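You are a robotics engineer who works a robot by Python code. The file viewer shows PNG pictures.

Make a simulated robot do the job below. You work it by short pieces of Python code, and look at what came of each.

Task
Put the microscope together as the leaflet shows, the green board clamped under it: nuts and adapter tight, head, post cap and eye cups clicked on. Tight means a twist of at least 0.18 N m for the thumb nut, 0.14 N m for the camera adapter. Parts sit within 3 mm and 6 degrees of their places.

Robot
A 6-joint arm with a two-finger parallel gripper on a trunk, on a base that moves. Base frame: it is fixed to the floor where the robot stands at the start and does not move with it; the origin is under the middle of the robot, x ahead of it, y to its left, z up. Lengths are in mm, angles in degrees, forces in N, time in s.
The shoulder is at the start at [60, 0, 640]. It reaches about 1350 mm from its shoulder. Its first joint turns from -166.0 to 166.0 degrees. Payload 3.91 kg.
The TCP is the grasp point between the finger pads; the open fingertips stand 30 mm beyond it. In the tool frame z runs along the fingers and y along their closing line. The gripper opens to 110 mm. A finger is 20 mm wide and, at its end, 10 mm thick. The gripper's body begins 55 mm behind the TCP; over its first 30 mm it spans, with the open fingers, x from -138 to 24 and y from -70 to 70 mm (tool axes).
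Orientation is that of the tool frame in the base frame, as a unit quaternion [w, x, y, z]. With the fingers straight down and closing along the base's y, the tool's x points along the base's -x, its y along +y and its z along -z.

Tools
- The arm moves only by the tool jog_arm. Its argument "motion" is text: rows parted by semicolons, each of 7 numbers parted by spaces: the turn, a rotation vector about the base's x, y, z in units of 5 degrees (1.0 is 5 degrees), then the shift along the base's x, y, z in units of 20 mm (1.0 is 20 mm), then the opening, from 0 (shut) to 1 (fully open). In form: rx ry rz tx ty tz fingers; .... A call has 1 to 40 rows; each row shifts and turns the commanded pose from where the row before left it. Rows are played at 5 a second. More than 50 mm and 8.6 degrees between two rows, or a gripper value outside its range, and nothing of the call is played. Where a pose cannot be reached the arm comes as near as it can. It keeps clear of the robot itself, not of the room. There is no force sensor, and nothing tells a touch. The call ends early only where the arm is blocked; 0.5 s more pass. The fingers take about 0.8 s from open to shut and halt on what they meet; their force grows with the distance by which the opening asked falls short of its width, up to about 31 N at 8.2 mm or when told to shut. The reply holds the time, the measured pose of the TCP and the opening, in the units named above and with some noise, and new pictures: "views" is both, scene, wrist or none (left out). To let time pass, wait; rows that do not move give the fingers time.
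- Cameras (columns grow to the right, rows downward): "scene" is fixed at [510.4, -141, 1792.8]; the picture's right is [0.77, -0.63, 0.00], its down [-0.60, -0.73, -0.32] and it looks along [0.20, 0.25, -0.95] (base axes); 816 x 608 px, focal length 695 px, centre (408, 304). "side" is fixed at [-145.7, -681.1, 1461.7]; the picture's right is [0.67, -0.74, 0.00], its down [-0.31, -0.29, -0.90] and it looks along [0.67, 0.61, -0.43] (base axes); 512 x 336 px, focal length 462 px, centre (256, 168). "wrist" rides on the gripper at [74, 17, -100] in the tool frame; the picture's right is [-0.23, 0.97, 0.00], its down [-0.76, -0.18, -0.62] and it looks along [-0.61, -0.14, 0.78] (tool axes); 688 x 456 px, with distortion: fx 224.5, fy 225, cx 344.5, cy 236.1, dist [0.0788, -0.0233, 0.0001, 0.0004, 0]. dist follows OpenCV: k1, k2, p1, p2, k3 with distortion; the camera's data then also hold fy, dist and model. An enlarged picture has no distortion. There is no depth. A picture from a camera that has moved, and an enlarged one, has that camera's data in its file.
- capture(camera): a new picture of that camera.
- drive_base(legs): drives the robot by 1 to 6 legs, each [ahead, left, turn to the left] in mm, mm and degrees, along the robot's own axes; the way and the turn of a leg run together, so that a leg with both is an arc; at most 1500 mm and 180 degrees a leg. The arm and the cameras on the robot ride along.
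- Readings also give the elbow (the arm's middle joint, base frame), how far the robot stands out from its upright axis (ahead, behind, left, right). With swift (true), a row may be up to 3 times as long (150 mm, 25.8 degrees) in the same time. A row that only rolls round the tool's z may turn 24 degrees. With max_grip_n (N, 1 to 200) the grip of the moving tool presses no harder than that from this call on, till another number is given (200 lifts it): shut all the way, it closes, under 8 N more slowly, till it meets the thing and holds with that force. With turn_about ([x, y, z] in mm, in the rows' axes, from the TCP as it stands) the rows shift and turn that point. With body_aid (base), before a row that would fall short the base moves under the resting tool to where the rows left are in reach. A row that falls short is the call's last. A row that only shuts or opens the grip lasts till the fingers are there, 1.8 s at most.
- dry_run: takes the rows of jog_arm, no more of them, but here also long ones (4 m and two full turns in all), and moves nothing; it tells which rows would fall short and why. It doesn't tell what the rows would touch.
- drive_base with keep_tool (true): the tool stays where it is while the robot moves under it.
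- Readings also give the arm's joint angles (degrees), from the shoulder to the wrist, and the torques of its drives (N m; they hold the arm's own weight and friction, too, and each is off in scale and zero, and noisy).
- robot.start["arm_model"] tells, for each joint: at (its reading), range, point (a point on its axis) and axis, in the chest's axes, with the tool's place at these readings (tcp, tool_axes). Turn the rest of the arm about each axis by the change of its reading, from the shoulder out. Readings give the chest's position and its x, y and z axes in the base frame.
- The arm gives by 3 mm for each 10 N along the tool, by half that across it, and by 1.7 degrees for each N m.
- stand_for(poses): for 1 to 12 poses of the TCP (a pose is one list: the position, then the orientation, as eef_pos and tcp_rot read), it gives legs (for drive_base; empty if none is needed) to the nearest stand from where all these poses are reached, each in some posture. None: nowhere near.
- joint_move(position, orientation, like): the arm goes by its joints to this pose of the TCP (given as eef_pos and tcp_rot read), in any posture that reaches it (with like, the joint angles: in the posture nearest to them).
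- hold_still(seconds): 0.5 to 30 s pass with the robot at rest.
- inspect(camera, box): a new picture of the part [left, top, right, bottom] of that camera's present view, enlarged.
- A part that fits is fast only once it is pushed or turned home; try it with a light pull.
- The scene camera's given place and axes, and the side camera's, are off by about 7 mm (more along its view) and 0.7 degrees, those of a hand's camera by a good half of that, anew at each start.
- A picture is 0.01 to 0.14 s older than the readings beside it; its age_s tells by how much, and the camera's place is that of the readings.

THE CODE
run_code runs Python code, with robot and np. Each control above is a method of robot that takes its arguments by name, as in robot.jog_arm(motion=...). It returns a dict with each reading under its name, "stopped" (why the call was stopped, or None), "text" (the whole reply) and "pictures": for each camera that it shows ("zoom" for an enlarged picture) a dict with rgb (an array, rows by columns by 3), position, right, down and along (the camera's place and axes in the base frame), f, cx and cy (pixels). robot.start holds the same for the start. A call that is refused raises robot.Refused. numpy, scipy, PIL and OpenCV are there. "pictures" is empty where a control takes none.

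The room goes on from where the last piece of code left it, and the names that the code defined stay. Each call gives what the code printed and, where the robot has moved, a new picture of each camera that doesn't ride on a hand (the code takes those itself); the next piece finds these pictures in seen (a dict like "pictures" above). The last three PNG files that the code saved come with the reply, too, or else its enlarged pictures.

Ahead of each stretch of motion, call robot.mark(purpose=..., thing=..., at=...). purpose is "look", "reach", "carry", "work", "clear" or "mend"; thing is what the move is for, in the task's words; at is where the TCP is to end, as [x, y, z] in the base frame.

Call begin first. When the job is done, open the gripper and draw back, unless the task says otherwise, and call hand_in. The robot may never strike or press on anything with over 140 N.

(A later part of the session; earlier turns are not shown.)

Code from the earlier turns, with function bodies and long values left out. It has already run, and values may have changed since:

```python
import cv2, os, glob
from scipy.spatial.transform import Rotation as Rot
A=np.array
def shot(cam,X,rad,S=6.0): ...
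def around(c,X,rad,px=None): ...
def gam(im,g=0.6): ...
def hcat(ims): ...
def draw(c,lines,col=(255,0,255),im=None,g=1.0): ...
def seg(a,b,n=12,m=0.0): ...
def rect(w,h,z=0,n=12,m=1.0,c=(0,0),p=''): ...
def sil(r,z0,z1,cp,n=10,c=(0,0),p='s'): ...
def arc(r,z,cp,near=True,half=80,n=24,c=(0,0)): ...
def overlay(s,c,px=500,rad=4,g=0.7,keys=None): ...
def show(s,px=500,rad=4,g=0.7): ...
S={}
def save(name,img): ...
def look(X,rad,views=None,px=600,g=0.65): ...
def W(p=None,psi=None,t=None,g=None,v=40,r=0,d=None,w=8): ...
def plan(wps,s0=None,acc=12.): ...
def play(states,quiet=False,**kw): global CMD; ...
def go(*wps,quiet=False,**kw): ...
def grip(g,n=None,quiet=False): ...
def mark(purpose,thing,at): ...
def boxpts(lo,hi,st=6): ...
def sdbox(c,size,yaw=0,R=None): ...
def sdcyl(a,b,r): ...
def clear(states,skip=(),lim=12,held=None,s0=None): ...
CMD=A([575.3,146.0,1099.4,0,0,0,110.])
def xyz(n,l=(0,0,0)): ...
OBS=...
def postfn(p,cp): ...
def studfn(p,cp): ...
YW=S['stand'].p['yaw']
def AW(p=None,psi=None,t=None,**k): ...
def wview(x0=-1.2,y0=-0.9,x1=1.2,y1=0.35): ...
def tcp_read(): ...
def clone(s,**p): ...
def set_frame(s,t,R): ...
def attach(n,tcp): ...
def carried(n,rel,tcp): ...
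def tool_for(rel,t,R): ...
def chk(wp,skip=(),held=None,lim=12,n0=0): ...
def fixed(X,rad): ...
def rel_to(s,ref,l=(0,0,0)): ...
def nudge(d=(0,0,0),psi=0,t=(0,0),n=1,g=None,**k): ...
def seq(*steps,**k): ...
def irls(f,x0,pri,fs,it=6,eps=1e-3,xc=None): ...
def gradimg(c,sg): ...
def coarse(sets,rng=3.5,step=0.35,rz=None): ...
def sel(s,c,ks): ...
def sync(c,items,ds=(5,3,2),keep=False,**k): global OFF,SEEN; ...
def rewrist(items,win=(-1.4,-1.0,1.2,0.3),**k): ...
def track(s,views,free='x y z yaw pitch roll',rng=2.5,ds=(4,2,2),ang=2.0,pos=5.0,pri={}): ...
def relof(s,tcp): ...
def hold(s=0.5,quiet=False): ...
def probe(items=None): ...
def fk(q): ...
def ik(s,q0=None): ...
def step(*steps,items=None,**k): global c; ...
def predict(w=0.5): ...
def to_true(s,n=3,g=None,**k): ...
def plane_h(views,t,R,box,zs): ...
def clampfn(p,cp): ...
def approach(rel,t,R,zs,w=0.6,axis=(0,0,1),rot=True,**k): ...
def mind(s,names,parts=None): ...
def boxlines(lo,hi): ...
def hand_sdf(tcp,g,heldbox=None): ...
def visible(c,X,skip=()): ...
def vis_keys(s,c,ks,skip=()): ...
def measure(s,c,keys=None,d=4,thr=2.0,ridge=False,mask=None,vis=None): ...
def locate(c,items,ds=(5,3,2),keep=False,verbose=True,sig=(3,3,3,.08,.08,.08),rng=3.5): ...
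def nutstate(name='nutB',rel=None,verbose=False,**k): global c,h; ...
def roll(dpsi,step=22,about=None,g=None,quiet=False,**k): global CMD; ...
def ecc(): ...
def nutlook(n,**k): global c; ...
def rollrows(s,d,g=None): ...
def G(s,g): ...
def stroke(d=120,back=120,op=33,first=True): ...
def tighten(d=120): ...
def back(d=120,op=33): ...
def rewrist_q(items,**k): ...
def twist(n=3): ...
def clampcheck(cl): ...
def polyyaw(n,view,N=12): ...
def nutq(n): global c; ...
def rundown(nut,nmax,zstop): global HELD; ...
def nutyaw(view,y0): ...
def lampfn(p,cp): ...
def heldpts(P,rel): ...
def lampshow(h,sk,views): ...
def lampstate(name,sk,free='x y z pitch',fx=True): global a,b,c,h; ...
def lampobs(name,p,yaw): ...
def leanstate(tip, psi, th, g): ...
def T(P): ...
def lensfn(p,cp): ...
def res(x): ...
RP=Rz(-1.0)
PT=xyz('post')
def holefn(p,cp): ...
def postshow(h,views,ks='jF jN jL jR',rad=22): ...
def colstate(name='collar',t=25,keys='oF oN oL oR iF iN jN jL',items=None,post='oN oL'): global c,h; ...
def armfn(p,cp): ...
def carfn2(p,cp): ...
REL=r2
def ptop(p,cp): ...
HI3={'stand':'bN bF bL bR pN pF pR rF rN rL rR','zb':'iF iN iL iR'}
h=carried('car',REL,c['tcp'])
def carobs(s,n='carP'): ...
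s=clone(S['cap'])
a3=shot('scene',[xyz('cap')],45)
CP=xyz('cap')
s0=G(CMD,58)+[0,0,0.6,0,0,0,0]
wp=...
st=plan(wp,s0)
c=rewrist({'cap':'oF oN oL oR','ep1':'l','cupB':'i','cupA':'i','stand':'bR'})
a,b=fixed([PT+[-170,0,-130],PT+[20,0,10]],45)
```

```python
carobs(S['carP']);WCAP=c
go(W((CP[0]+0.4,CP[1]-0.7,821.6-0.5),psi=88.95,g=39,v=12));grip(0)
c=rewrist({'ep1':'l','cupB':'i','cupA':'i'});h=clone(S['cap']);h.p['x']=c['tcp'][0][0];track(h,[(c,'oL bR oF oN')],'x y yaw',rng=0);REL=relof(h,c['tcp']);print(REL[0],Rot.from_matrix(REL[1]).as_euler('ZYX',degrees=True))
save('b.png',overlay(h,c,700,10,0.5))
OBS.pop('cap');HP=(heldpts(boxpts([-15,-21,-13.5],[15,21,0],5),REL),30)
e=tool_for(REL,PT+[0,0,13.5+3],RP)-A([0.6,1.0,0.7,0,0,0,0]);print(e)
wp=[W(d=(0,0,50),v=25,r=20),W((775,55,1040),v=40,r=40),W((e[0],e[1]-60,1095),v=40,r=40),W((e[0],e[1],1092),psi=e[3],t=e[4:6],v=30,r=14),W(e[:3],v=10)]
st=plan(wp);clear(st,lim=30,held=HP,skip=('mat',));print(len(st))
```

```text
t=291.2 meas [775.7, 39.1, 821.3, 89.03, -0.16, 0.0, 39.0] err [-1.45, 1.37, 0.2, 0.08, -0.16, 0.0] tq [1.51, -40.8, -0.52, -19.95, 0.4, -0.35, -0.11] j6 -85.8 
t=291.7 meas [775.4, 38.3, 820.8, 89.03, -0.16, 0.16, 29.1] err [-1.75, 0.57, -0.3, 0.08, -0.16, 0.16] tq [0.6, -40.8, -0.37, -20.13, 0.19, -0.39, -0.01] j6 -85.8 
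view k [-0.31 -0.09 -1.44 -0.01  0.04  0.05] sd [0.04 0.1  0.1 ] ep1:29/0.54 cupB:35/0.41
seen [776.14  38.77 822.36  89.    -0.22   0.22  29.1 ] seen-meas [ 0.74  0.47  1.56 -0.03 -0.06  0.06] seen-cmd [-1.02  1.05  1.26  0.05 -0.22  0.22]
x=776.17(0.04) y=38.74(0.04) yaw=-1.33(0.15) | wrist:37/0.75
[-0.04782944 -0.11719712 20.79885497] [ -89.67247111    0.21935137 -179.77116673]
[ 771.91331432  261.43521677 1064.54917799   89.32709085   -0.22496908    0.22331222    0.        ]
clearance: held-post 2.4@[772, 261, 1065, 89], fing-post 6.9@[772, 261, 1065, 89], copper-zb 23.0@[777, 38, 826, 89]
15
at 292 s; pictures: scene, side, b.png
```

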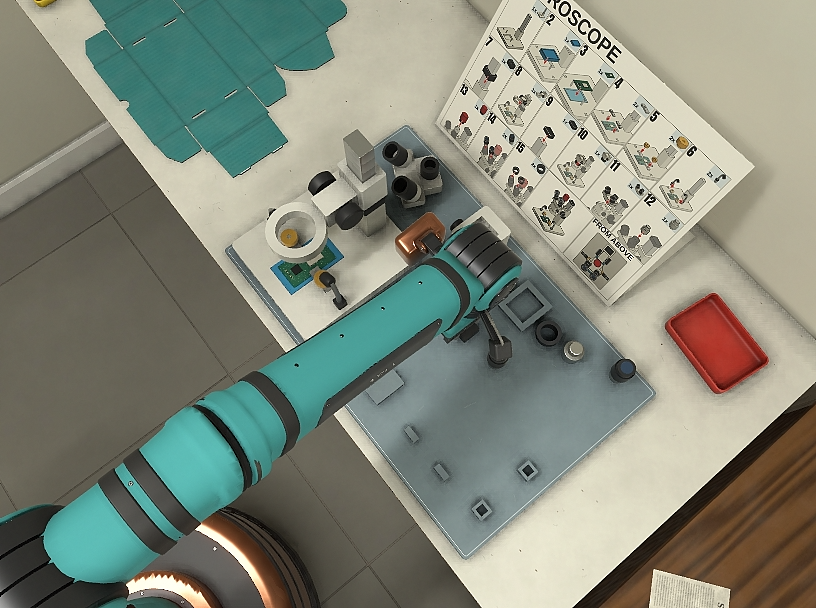

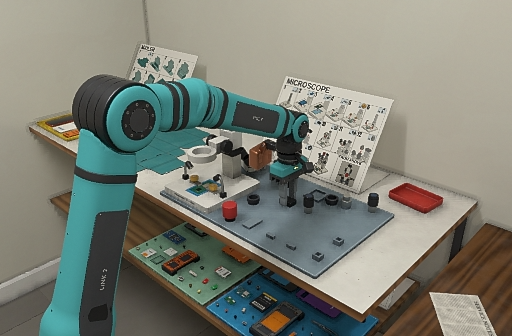

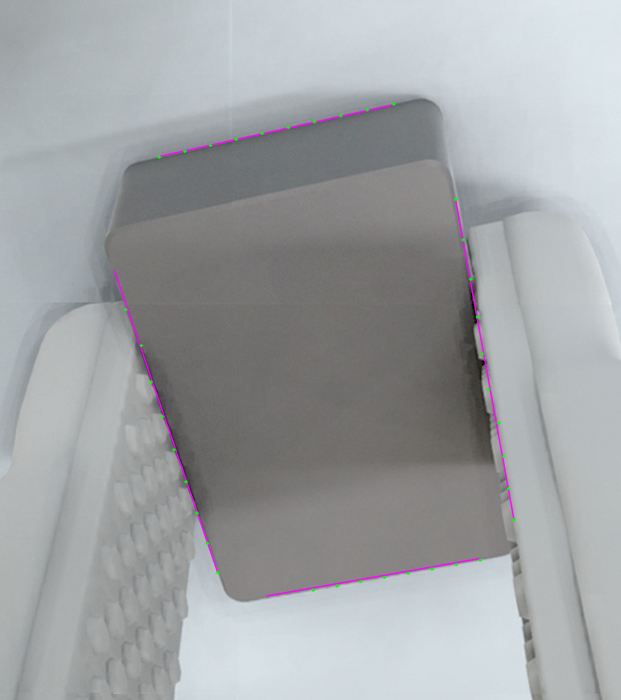

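```python
h=clone(S['cap'],x=c['tcp'][0][0],yaw=SEEN[3]-90);track(h,[(c,'oL bR oF')],'x y z',rng=0,pri=dict(z=0.3,x=0.2));REL=relof(h,c['tcp']);print(REL[0],Rot.from_matrix(REL[1]).as_euler('ZYX',degrees=True))
e=tool_for(REL,PT+[0,0,13.5+3],RP)-A([0.6,1.0,0.7,0,0,0,0]);print(e)
wp=[W(d=(0,0,50),v=25,r=20),W((775,55,1040),v=40,r=40),W((e[0],e[1]-60,1095),v=40,r=40),W((e[0],e[1],1092),psi=e[3],t=e[4:6],v=30,r=14),W(e[:3],v=10)]
mark('carry','post cap',[e[0],e[1],1052]);go(*wp)
HELD=([0,0,27.5],[42,30,14])
HI4={'stand':'bN bF bL bR pN pF pR rF rN rL rR','zb':'iF iN iL iR','carP':'oR oF oN ri ro aN aR aL'}
c=rewrist(HI4);h=carried('cap',REL,c['tcp']);print(rel_to(h,S['post'],(0,0,-13.5)))
a,b=fixed([PT,PT+[0,0,20]],35)
def capshow(h,views):
    ims=[]
    for vv in views:
        v=around(vv,[PT-[0,0,25],PT+[0,0,15]],28,650);cv=h.curves(vv)
        P=lambda x,y:seg(PT+RP@A([x,y,0]),PT+RP@A([x,y,-60]),2)
        im=draw(v,[cv[k] for k in ('oL bR oF oN' if vv['name']=='wrist' else 'bN bR oN oR').split()],g=0.6);ims.append(draw(v,[P(11.6,-17.6),P(-11.6,-17.6),P(-11.6,17.6)]+[S['post'].curves(vv)[k] for k in('oR','oN')],(0,255,255),im))
    return hcat(ims)
save('a.png',capshow(h,(c,b,a)))
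```

```text
x=776.13(0.06) y=38.52(0.08) z=802.13(0.14) | wrist:28/0.24
[ 0.17003198 -0.0736373  20.22985575] [ -89.99956178    0.22065415 -179.77242269]
[ 771.95863892  261.65027019 1063.97915439   89.           -0.22369057    0.22459288    0.        ]
t=295.8 meas [772.4, 263.5, 1063.4, 89.03, -0.24, 0.08, 29.1] err [0.44, 1.85, -0.58, 0.03, -0.02, -0.14] tq [0.94, -43.33, -1.06, -20.95, 0.18, -0.38, -0.13] j6 -68.7 
view k [ 0.49  0.83 -1.39  0.15  0.01 -0.1 ] sd [0.12 0.08 0.1 ] stand:32/0.66 zb:11/0.19 carP:152/0.25
seen [ 771.79  262.81 1063.24   89.02   -0.28    0.19   29.1 ] seen-meas [-0.61 -0.69 -0.16 -0.01 -0.04  0.11] seen-cmd [-0.17  1.16 -0.74  0.02 -0.05 -0.03]
[-0.76  0.11  1.56  0.02 -0.03 -0.05]
at 296 s; pictures: scene, side, a.png
```

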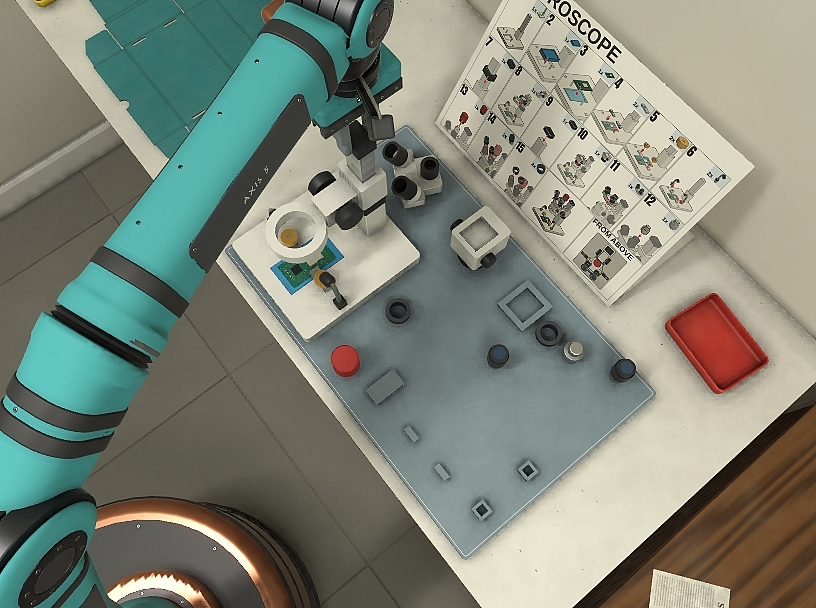

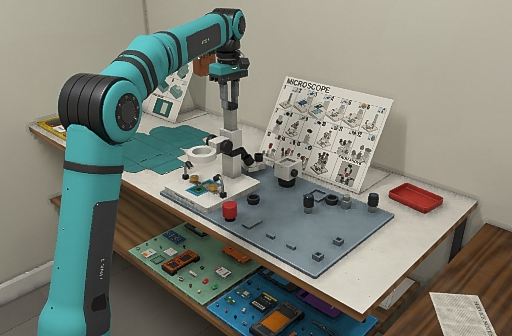

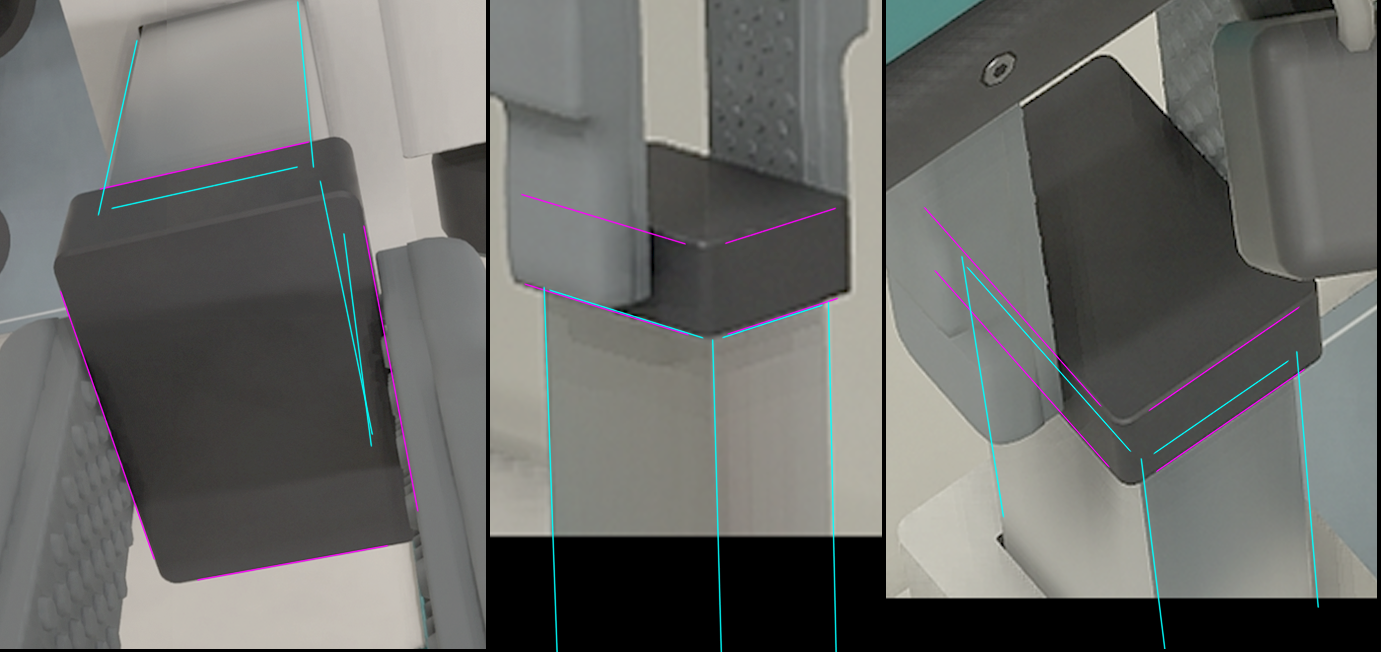

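```python
def capstate():
    global c,h
    c=rewrist(HI4,verbose=False);h=carried('cap',REL,c['tcp']);r0=rel_to(h,S['post'],(0,0,-13.5))
    track(h,[(c,'oL bR oF')],'x y z roll',rng=0,ds=(6,3,2),pri=dict(z=0.5,x=0.2,roll=0.5));r=rel_to(h,S['post'],(0,0,-13.5));print('   cap',r0,r,'in hand',relof(h,c['tcp'])[0].round(2));return r
seq((0.2,-0.05,-2.5),(0,0,-2.6));capstate();a,b=fixed([PT,PT+[0,0,20]],35);save('a.png',capshow(h,(c,b,a)))
```

```text
t=296.5 meas [771.5, 261.6, 1059.5, 89.03, -0.16, 0.16, 29.1] err [-0.66, 0.0, 0.62, 0.03, 0.06, -0.06] tq [1.36, -41.89, -0.18, -18.84, -0.06, -0.35, -0.1] j6 -68.8 
seen [ 771.83  261.31 1060.46   89.03   -0.18    0.22   29.1 ] seen-meas [ 0.33 -0.29  0.96  0.   -0.02  0.05] seen-cmd [-0.33 -0.29  1.58  0.03  0.04 -0.01]
x=771.79(0.07) y=261.03(0.08) z=1040.34(0.21) roll=0.04(0.38) | wrist:30/0.10
   cap [-0.7  -1.33 -1.22  0.03 -0.01  0.04] [-0.73 -1.37 -1.11  0.03 -0.01  0.04] in hand [ 0.21 -0.04 20.12]
at 297 s; pictures: scene, side, a.png
```

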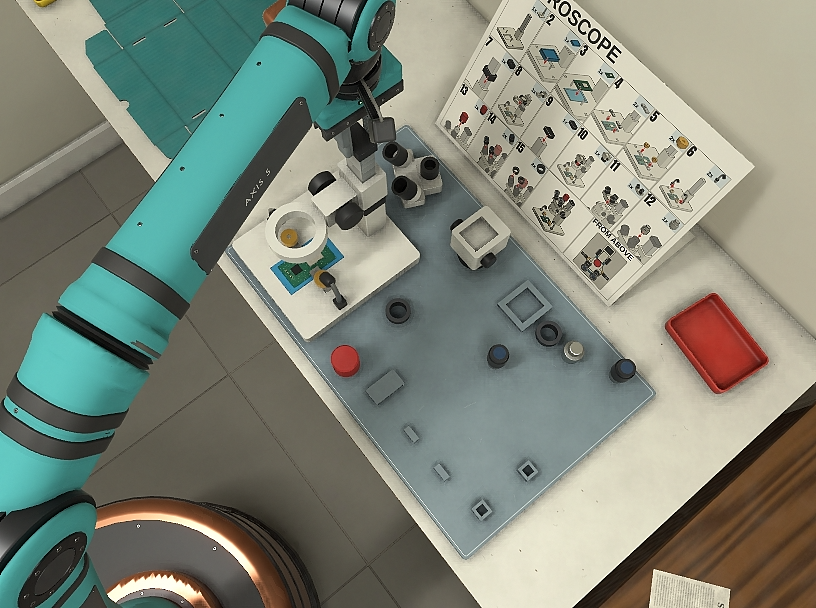

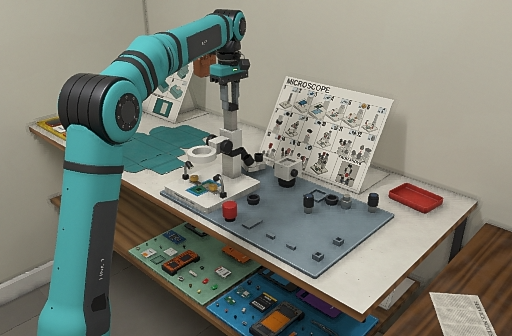

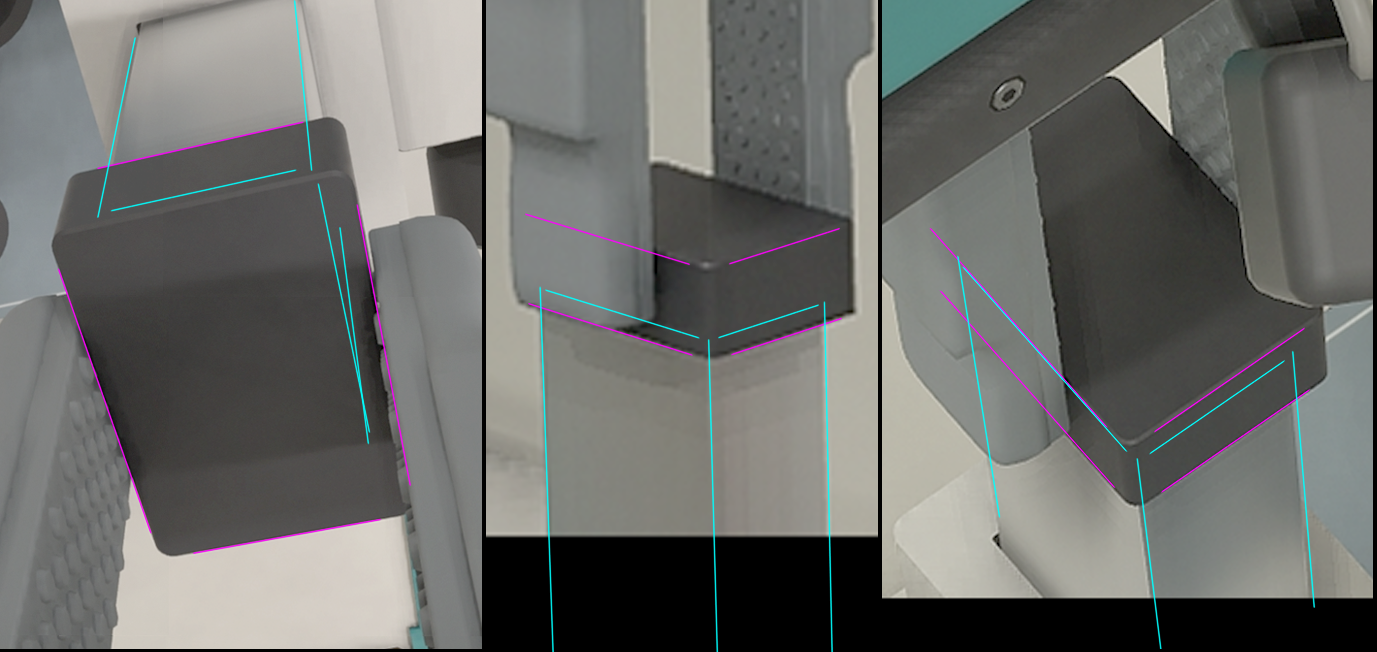

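```python
seq((0.45,0.9,0.8),(0,0,-1.6));capstate();a,b=fixed([PT,PT+[0,0,20]],35);save('a.png',capshow(h,(c,b,a)))
```

```text
t=297.2 meas [770.7, 262.6, 1058.9, 89.03, -0.24, 0.08, 29.1] err [-1.92, 0.11, 0.82, 0.03, -0.02, -0.14] tq [1.36, -42.89, -0.35, -20.37, 0.23, -0.39, -0.1] j6 -68.6 
seen [ 771.52  262.95 1059.15   89.02   -0.29    0.15   29.1 ] seen-meas [ 0.82  0.35  0.25 -0.01 -0.05  0.07] seen-cmd [-1.1   0.46  1.07  0.02 -0.06 -0.07]
x=771.51(0.07) y=262.64(0.08) z=1039.03(0.21) roll=-0.06(0.38) | wrist:30/0.10
   cap [-1.    0.25 -2.52  0.02 -0.08 -0.06] [-1.03  0.21 -2.42  0.02 -0.08 -0.06] in hand [ 0.21 -0.04 20.12]
at 297 s; pictures: scene, side, a.png
```

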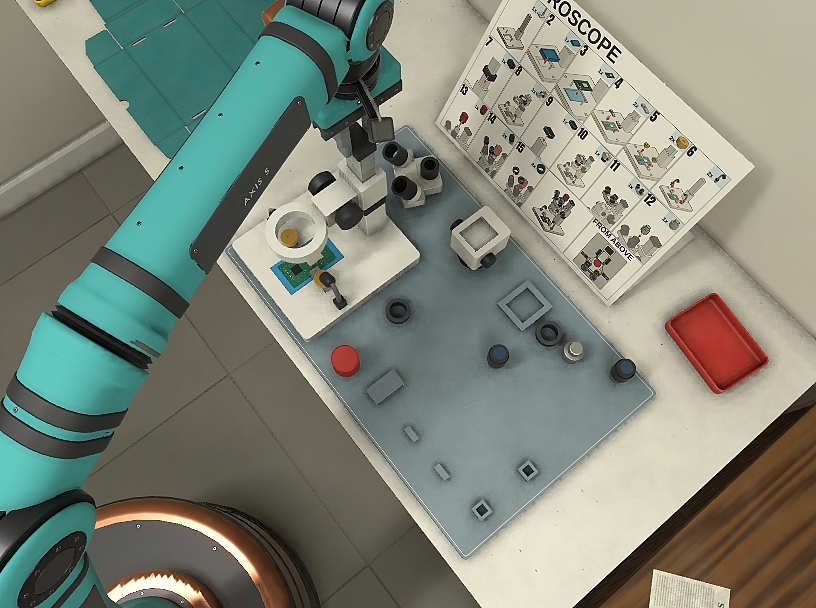

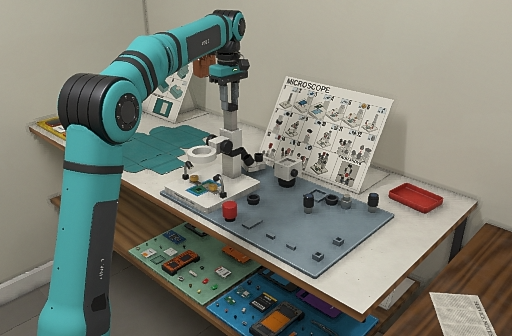

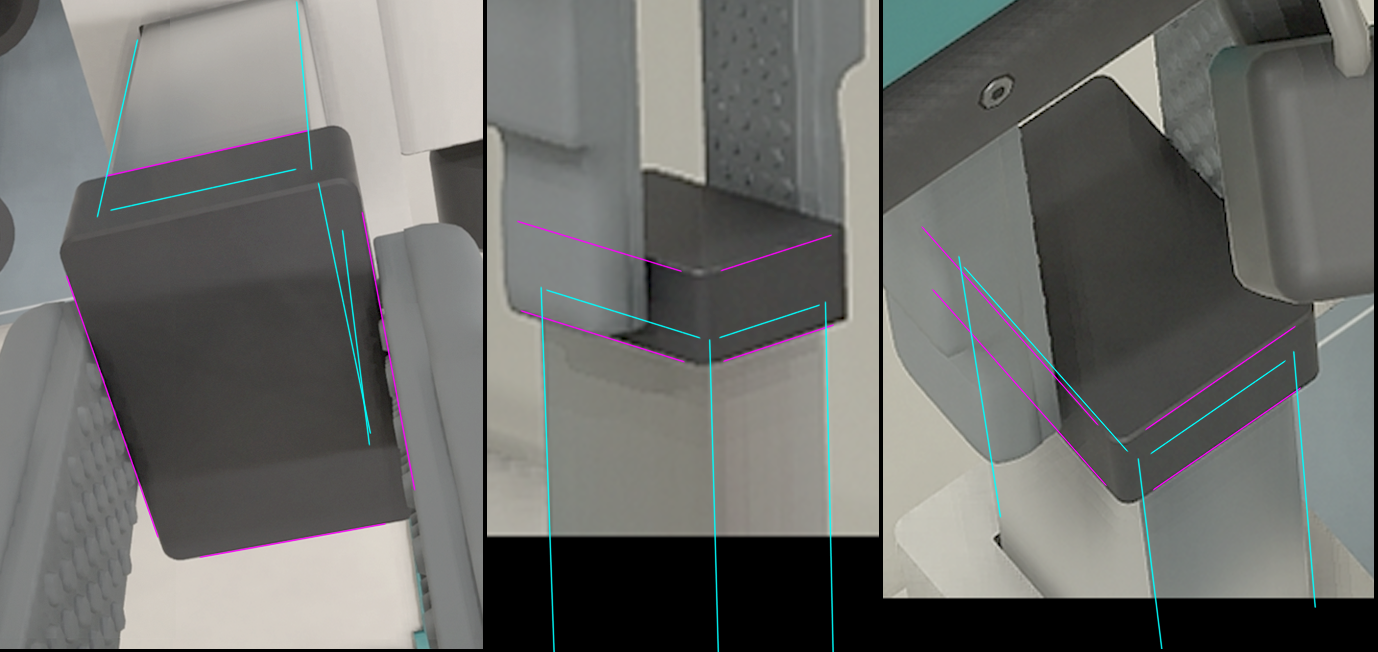

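```python
mark('work','post cap',[PT[0],PT[1],1051])
seq((0.5,0,-3),(0,0,-3),(0,0,-2));capstate();a,b=fixed([PT,PT+[0,0,20]],35);save('a.png',capshow(h,(c,b,a)))
```

```text
t=298.1 meas [772.1, 263.0, 1051.3, 89.03, -0.16, 0.0, 29.1] err [-1.02, 0.52, 1.22, 0.03, 0.06, -0.22] tq [0.86, -39.52, -0.56, -17.77, 0.01, -0.32, -0.14] j6 -68.7 
seen [ 772.59  262.88 1052.64   89.01   -0.24    0.11   29.1 ] seen-meas [ 0.49 -0.12  1.34 -0.02 -0.07  0.11] seen-cmd [-0.53  0.4   2.56  0.01 -0.01 -0.11]
x=772.59(0.07) y=262.58(0.08) z=1032.52(0.21) roll=-0.01(0.38) | wrist:30/0.09
   cap [ 0.09  0.22 -9.04  0.01 -0.11 -0.01] [ 0.06  0.18 -8.93  0.01 -0.11 -0.01] in hand [ 0.21 -0.04 20.12]
at 298 s; pictures: scene, side, a.png
```

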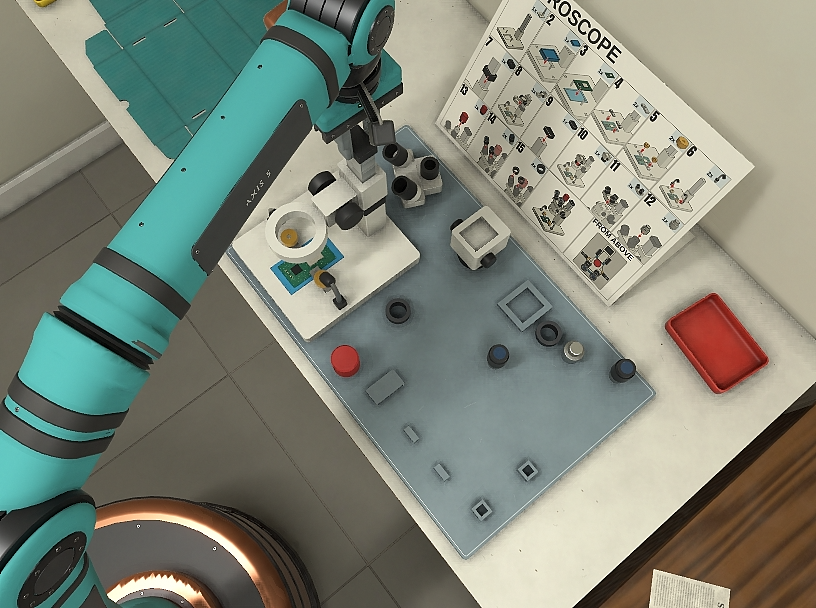

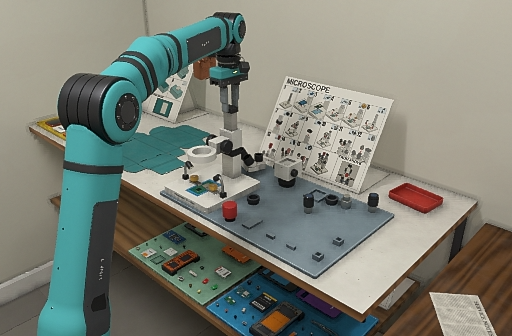

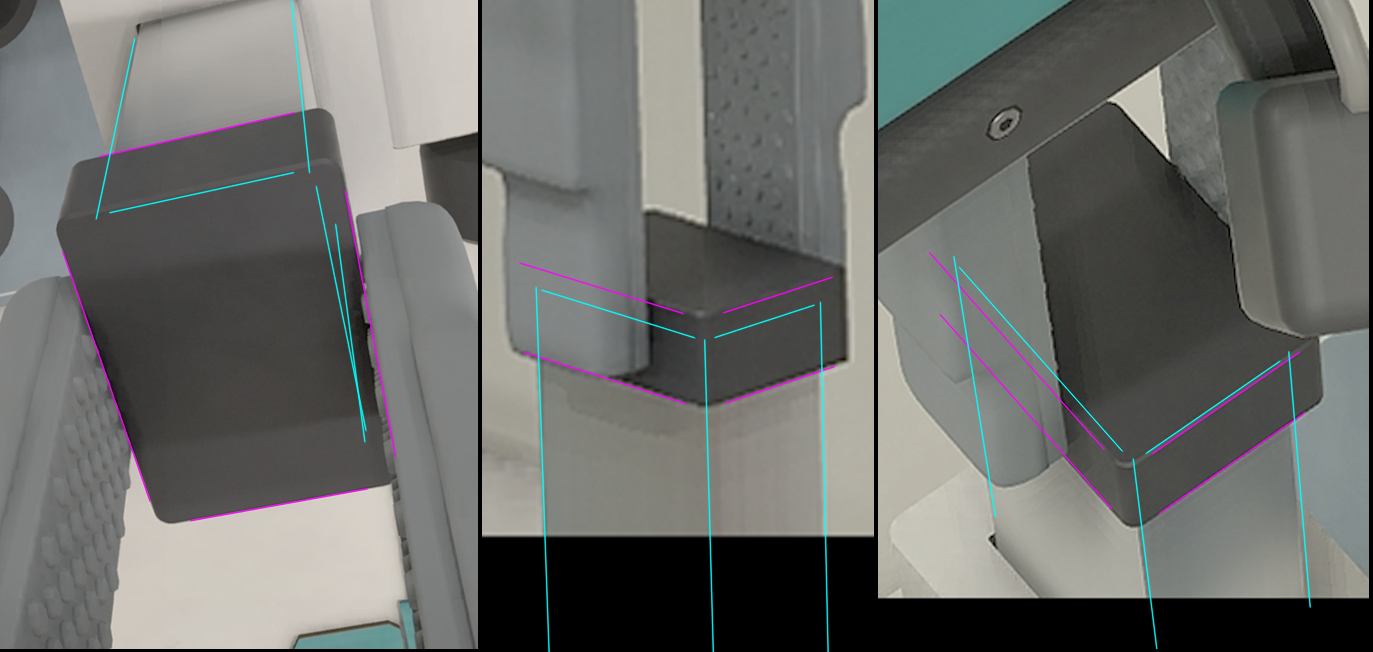

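```python
seq((0,0,-2),(0,0,-2));capstate();a,b=fixed([PT,PT+[0,0,20]],35);save('a.png',capshow(h,(c,b,a)))
```

```text
t=298.5 meas [772.1, 263.0, 1051.1, 89.03, -0.16, 0.0, 29.1] err [-1.02, 0.52, 5.02, 0.03, 0.06, -0.22] tq [0.54, -36.58, -0.42, -15.21, 0.14, -0.59, -0.03] j6 -68.7 
seen [ 772.61  262.86 1052.53   89.02   -0.24    0.1    29.1 ] seen-meas [ 0.51 -0.14  1.43 -0.01 -0.08  0.1 ] seen-cmd [-0.51  0.38  6.45  0.02 -0.02 -0.12]
x=772.62(0.07) y=262.57(0.08) z=1032.40(0.21) roll=-0.02(0.38) | wrist:30/0.10
   cap [ 0.12  0.2  -9.15  0.02 -0.12 -0.02] [ 0.09  0.17 -9.05  0.02 -0.12 -0.02] in hand [ 0.21 -0.04 20.13]
at 299 s; pictures: scene, side, a.png
```

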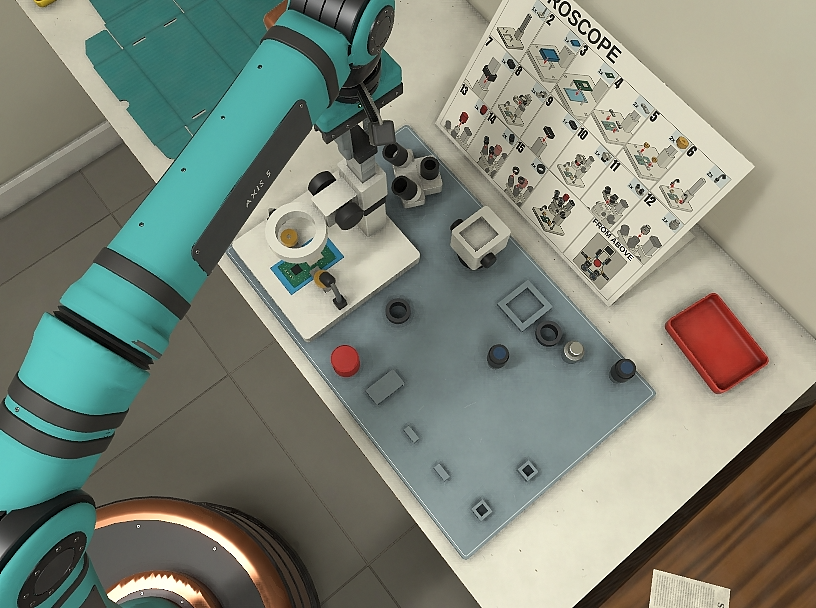

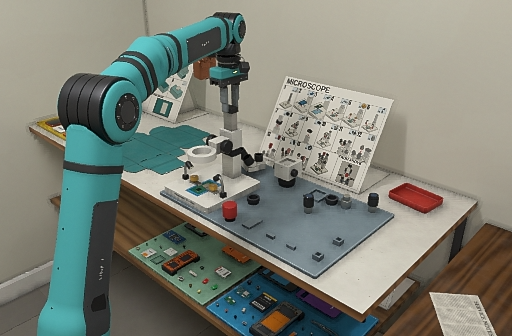

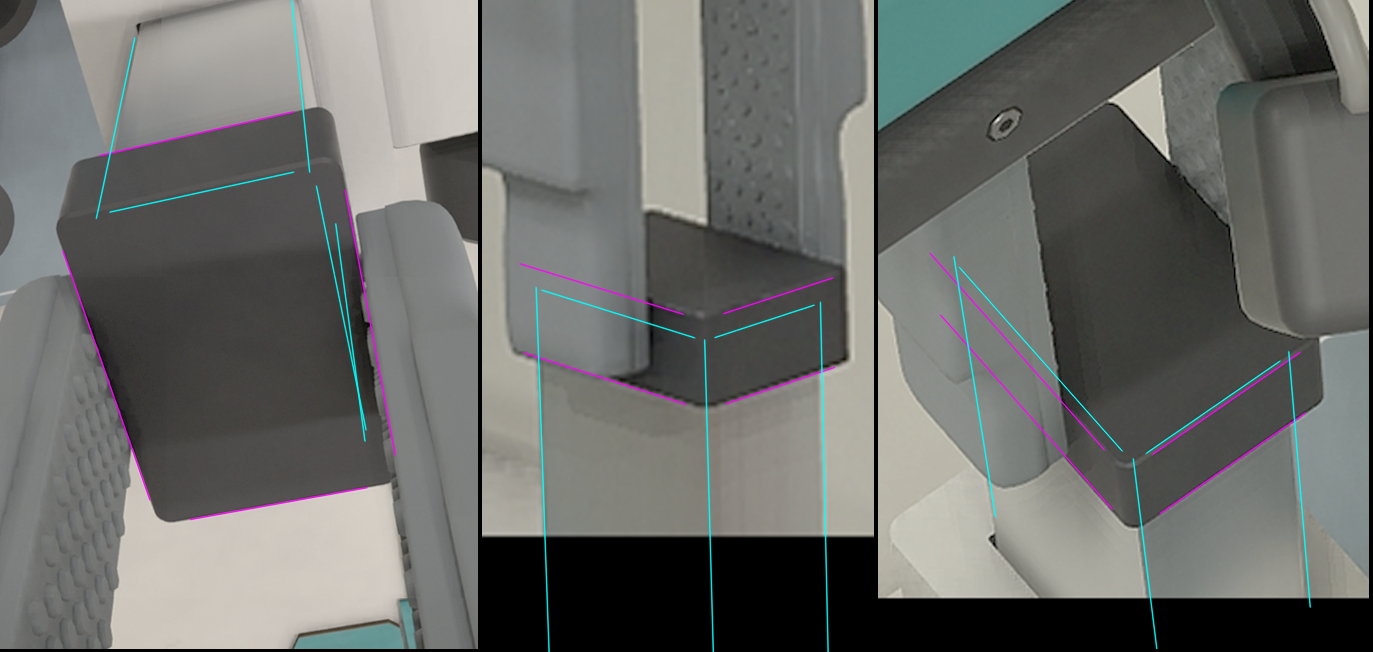

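```python
seq((0,0,-2),(0,0,-2));capstate()
```

```text
t=299.1 meas [771.7, 264.3, 1051.5, 89.03, -0.08, -0.08, 29.1] err [-1.42, 1.82, 9.42, 0.03, 0.14, -0.3] tq [2.86, -31.64, -0.78, -11.53, -0.25, 0.37, 0.06] j6 -68.7 
seen [ 772.19  263.1  1051.82   89.03   -0.14   -0.06   29.1 ] seen-meas [ 0.49 -1.2   0.32  0.   -0.06  0.02] seen-cmd [-0.94  0.62  9.75  0.03  0.08 -0.28]
x=772.25(0.07) y=262.83(0.08) z=1031.72(0.21) roll=0.06(0.38) | wrist:30/0.08
   cap [-0.21  0.49 -9.85  0.03 -0.28  0.09] [-0.24  0.44 -9.73  0.03 -0.28  0.06] in hand [ 0.22 -0.05 20.11]
at 299 s; pictures: scene, side, 4298_zoom.png, 4299_zoom.png, 4300_zoom.png
```

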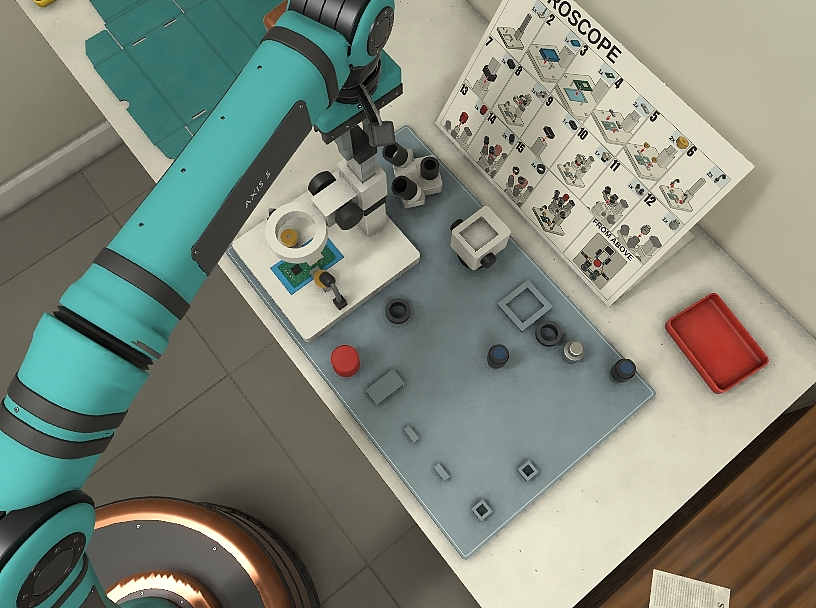

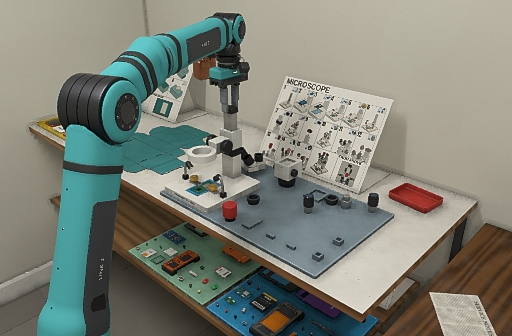

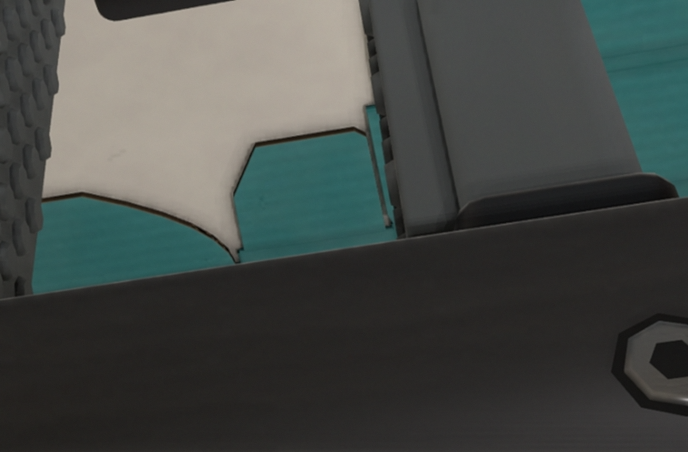

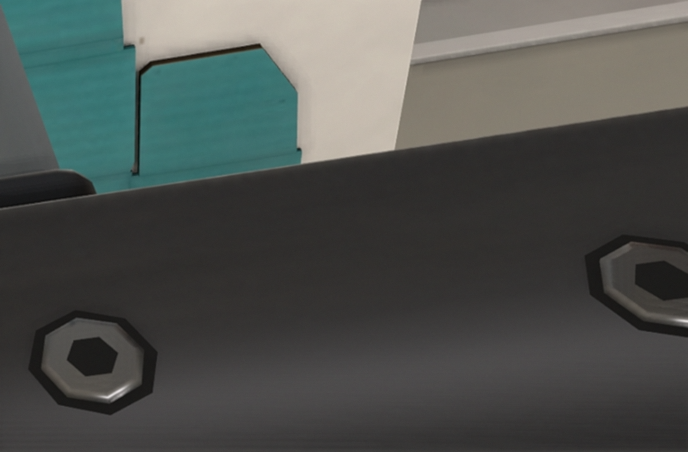

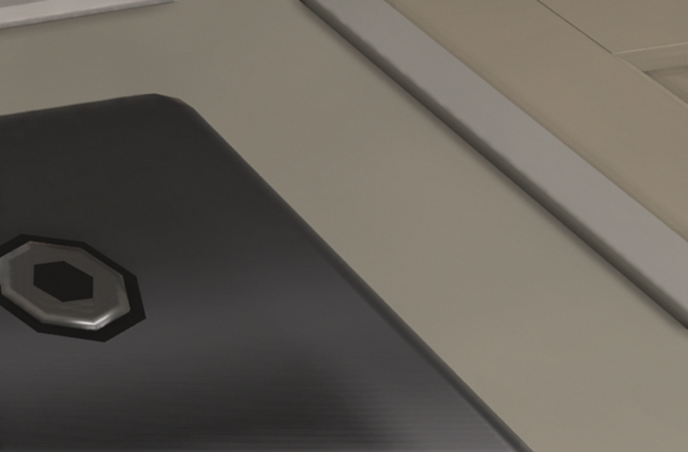

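```python
seq((0,0,5),(0,0,4),(0,0,2.4));capstate();a,b=fixed([PT,PT+[0,0,20]],35);save('a.png',capshow(h,(c,b,a)))
```

```text
t=299.9 meas [771.8, 264.3, 1051.5, 89.03, -0.16, 0.16, 29.1] err [-1.32, 1.82, -1.98, 0.03, 0.06, -0.06] tq [2.56, -45.85, -0.79, -23.9, -0.26, -0.7, -0.18] j6 -68.7 
seen [ 772.42  263.19 1051.63   89.01   -0.2     0.17   29.1 ] seen-meas [ 0.62 -1.11  0.13 -0.02 -0.04  0.  ] seen-cmd [-0.71  0.71 -1.85  0.01  0.03 -0.06]
x=772.39(0.07) y=262.89(0.08) z=1031.52(0.21) roll=0.00(0.38) | wrist:30/0.08
   cap [ -0.12   0.55 -10.05   0.01  -0.06   0.03] [-0.15  0.49 -9.93  0.01 -0.06  0.  ] in hand [ 0.22 -0.04 20.12]
at 300 s; pictures: scene, side, a.png
```

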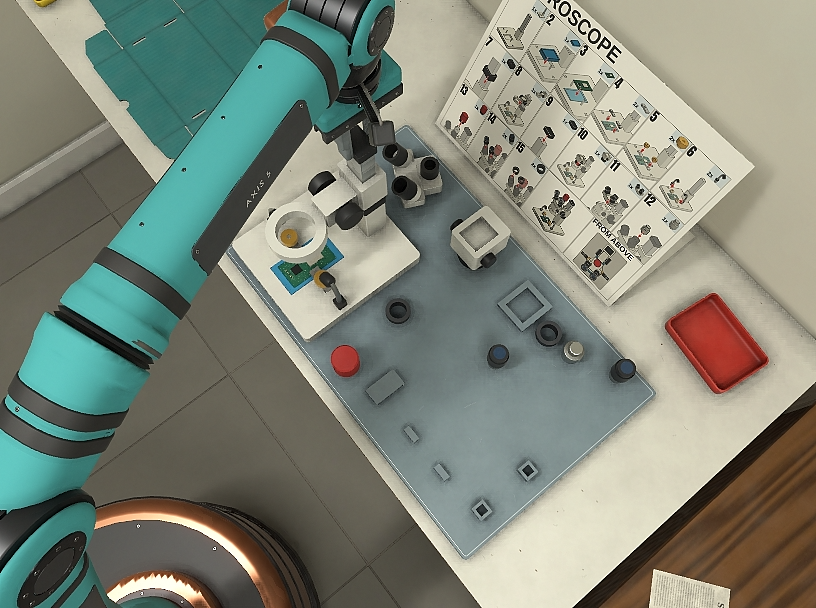

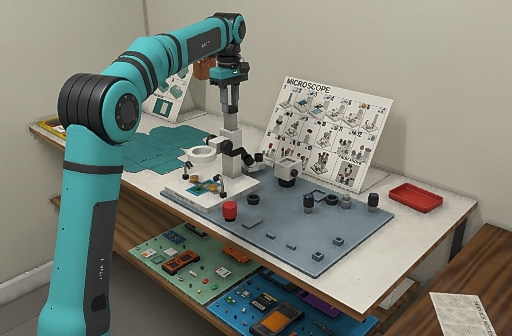

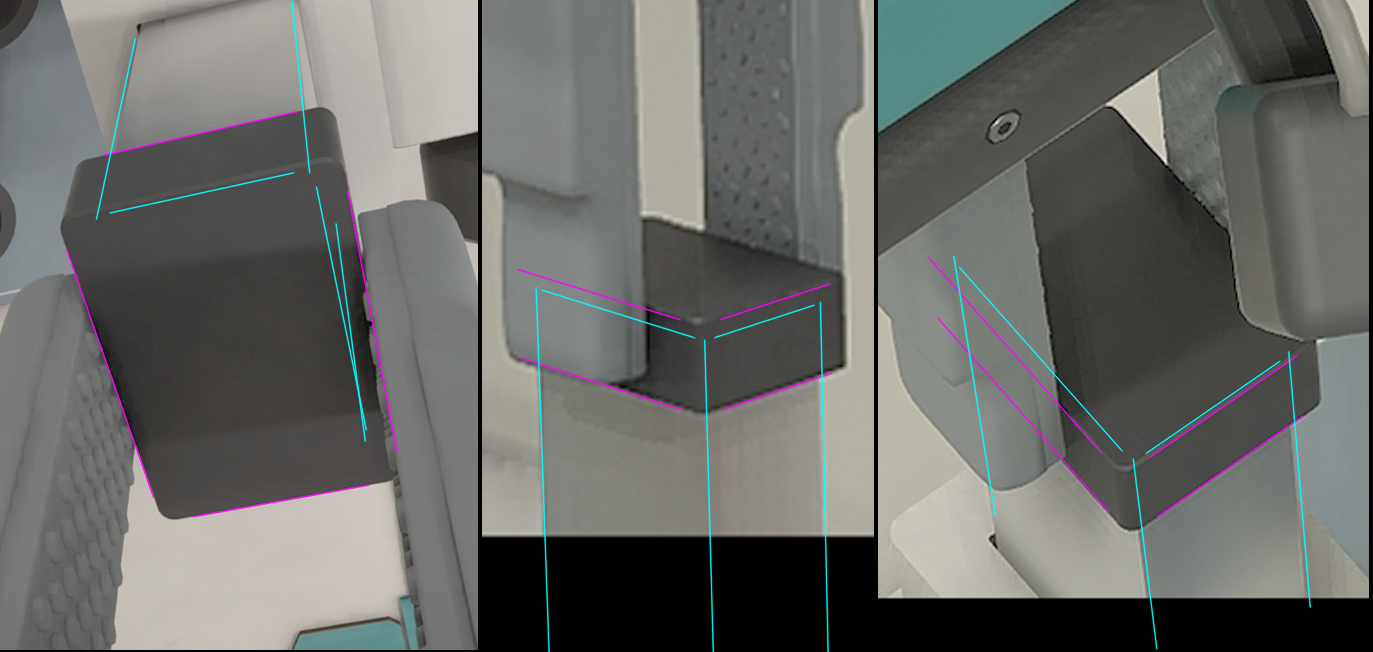

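```python
S['capP']=clone(h);OBS['capP']=sdbox(PT+[0,0,-3],[30,42,14],YW)
ZB=xyz('zb');ZA,ZS=fixed([ZB,ZB-[0,0,78]],60)
s=clone(S['zb']);track(s,[(ZA,'iF iN iL iR oF oN oL oR')],'x y yaw')
save('a.png',look([ZB,ZB-[0,0,78]],48,[ZA,ZS],800,0.55))
z1=robot.inspect(camera='scene',box=[545,140,630,215])['pictures']['zoom'];z2=robot.inspect(camera='scene',box=[580,170,680,275])['pictures']['zoom']
save('b.png',hcat([cv2.warpAffine(z['rgb'],cv2.getRotationMatrix2D((z['rgb'].shape[1]/2,z['rgb'].shape[0]/2),42,1.0),z['rgb'].shape[1::-1]) for z in(z1,z2)]))
```

```text
x=868.05(0.05) y=116.88(0.04) yaw=-1.00(0.13) | scene:72/0.04
at 300 s; pictures: a.png, b.png
```

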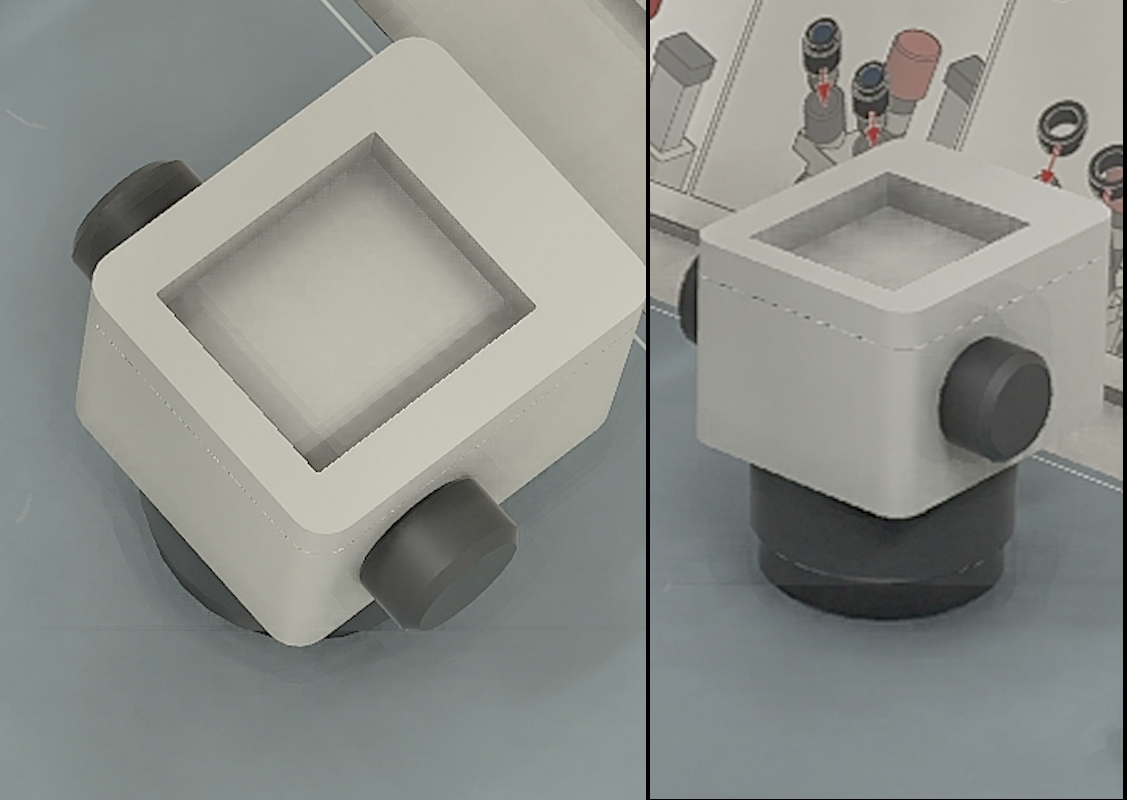

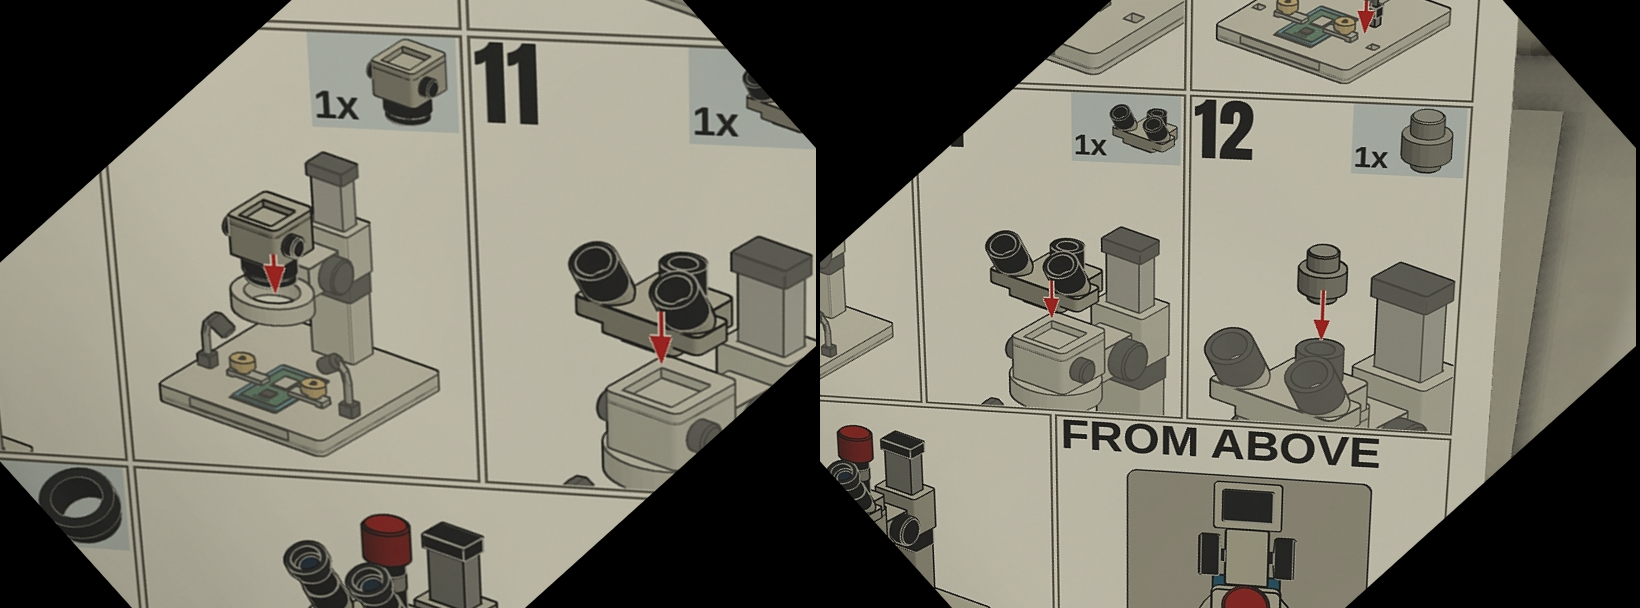

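```python
def zbfn2(p,cp):
    d=rect(p['iw'],p['ih'],0,8,1.5,p='i');d.update(rect(p['w'],p['h'],0,10,8,c=(p['ox'],0),p='o'));d.update(rect(p['w'],p['h'],-p['hb'],10,8,c=(p['ox'],0),p='b'))
    d.update(rect(p['iw'],p['ih'],-p['pd'],8,3,p='j'))
    d.update(sil(p['r'],-p['hb']-12,-p['hr']+1,cp,6));d['m']=arc(p['r'],-p['hr'],cp,half=70);d.update(sil(p['r2'],-p['hr']-4,-p['t']+1,cp,4,p='u'));d['b']=arc(p['r2'],-p['t'],cp,half=70);return d
S['zb'].fn=zbfn2;S['zb'].p.update(hb=48,hr=68,pd=8,t=77.7,r=27.8,r2=25.8)
track(S['zb'],[(ZS,'bN bR s0 s1 u0 u1 b m jF jL'),(ZA,'bN jF jL b')],'hb hr pd t r r2',rng=0,ds=(10,6,3,2));save('a.png',show(S['zb'],700,8,0.5))
ZG=xyz('zb',(5,0,0));s0=G(CMD,44)+[0,0,-1.5,0,0,0,0]
wp=[W(d=(0,0,30),t=(0,0),v=20,r=12),W((790,120,1075),v=40,r=45,g=60),W((ZG[0]-0.3,ZG[1],985),psi=89,g=84,r=35,v=40),W((ZG[0]-0.3,ZG[1],906),v=18)]
st=plan(wp,s0);clear(st,lim=30,s0=s0);print(len(st))
```

```text
hb=46.13(0.14) hr=67.22(0.20) pd=8.08(0.14) t=76.71(0.20) r=27.51(0.16) r2=25.69(0.10) | side:93/0.19 scene:42/0.11
clearance: fing-capP 6.5@[773, 262, 1061, 89], fing-post 9.7@[773, 262, 1057, 89], fing-zb 12.0@[873, 117, 906, 89]
13
at 300 s; pictures: a.png
```

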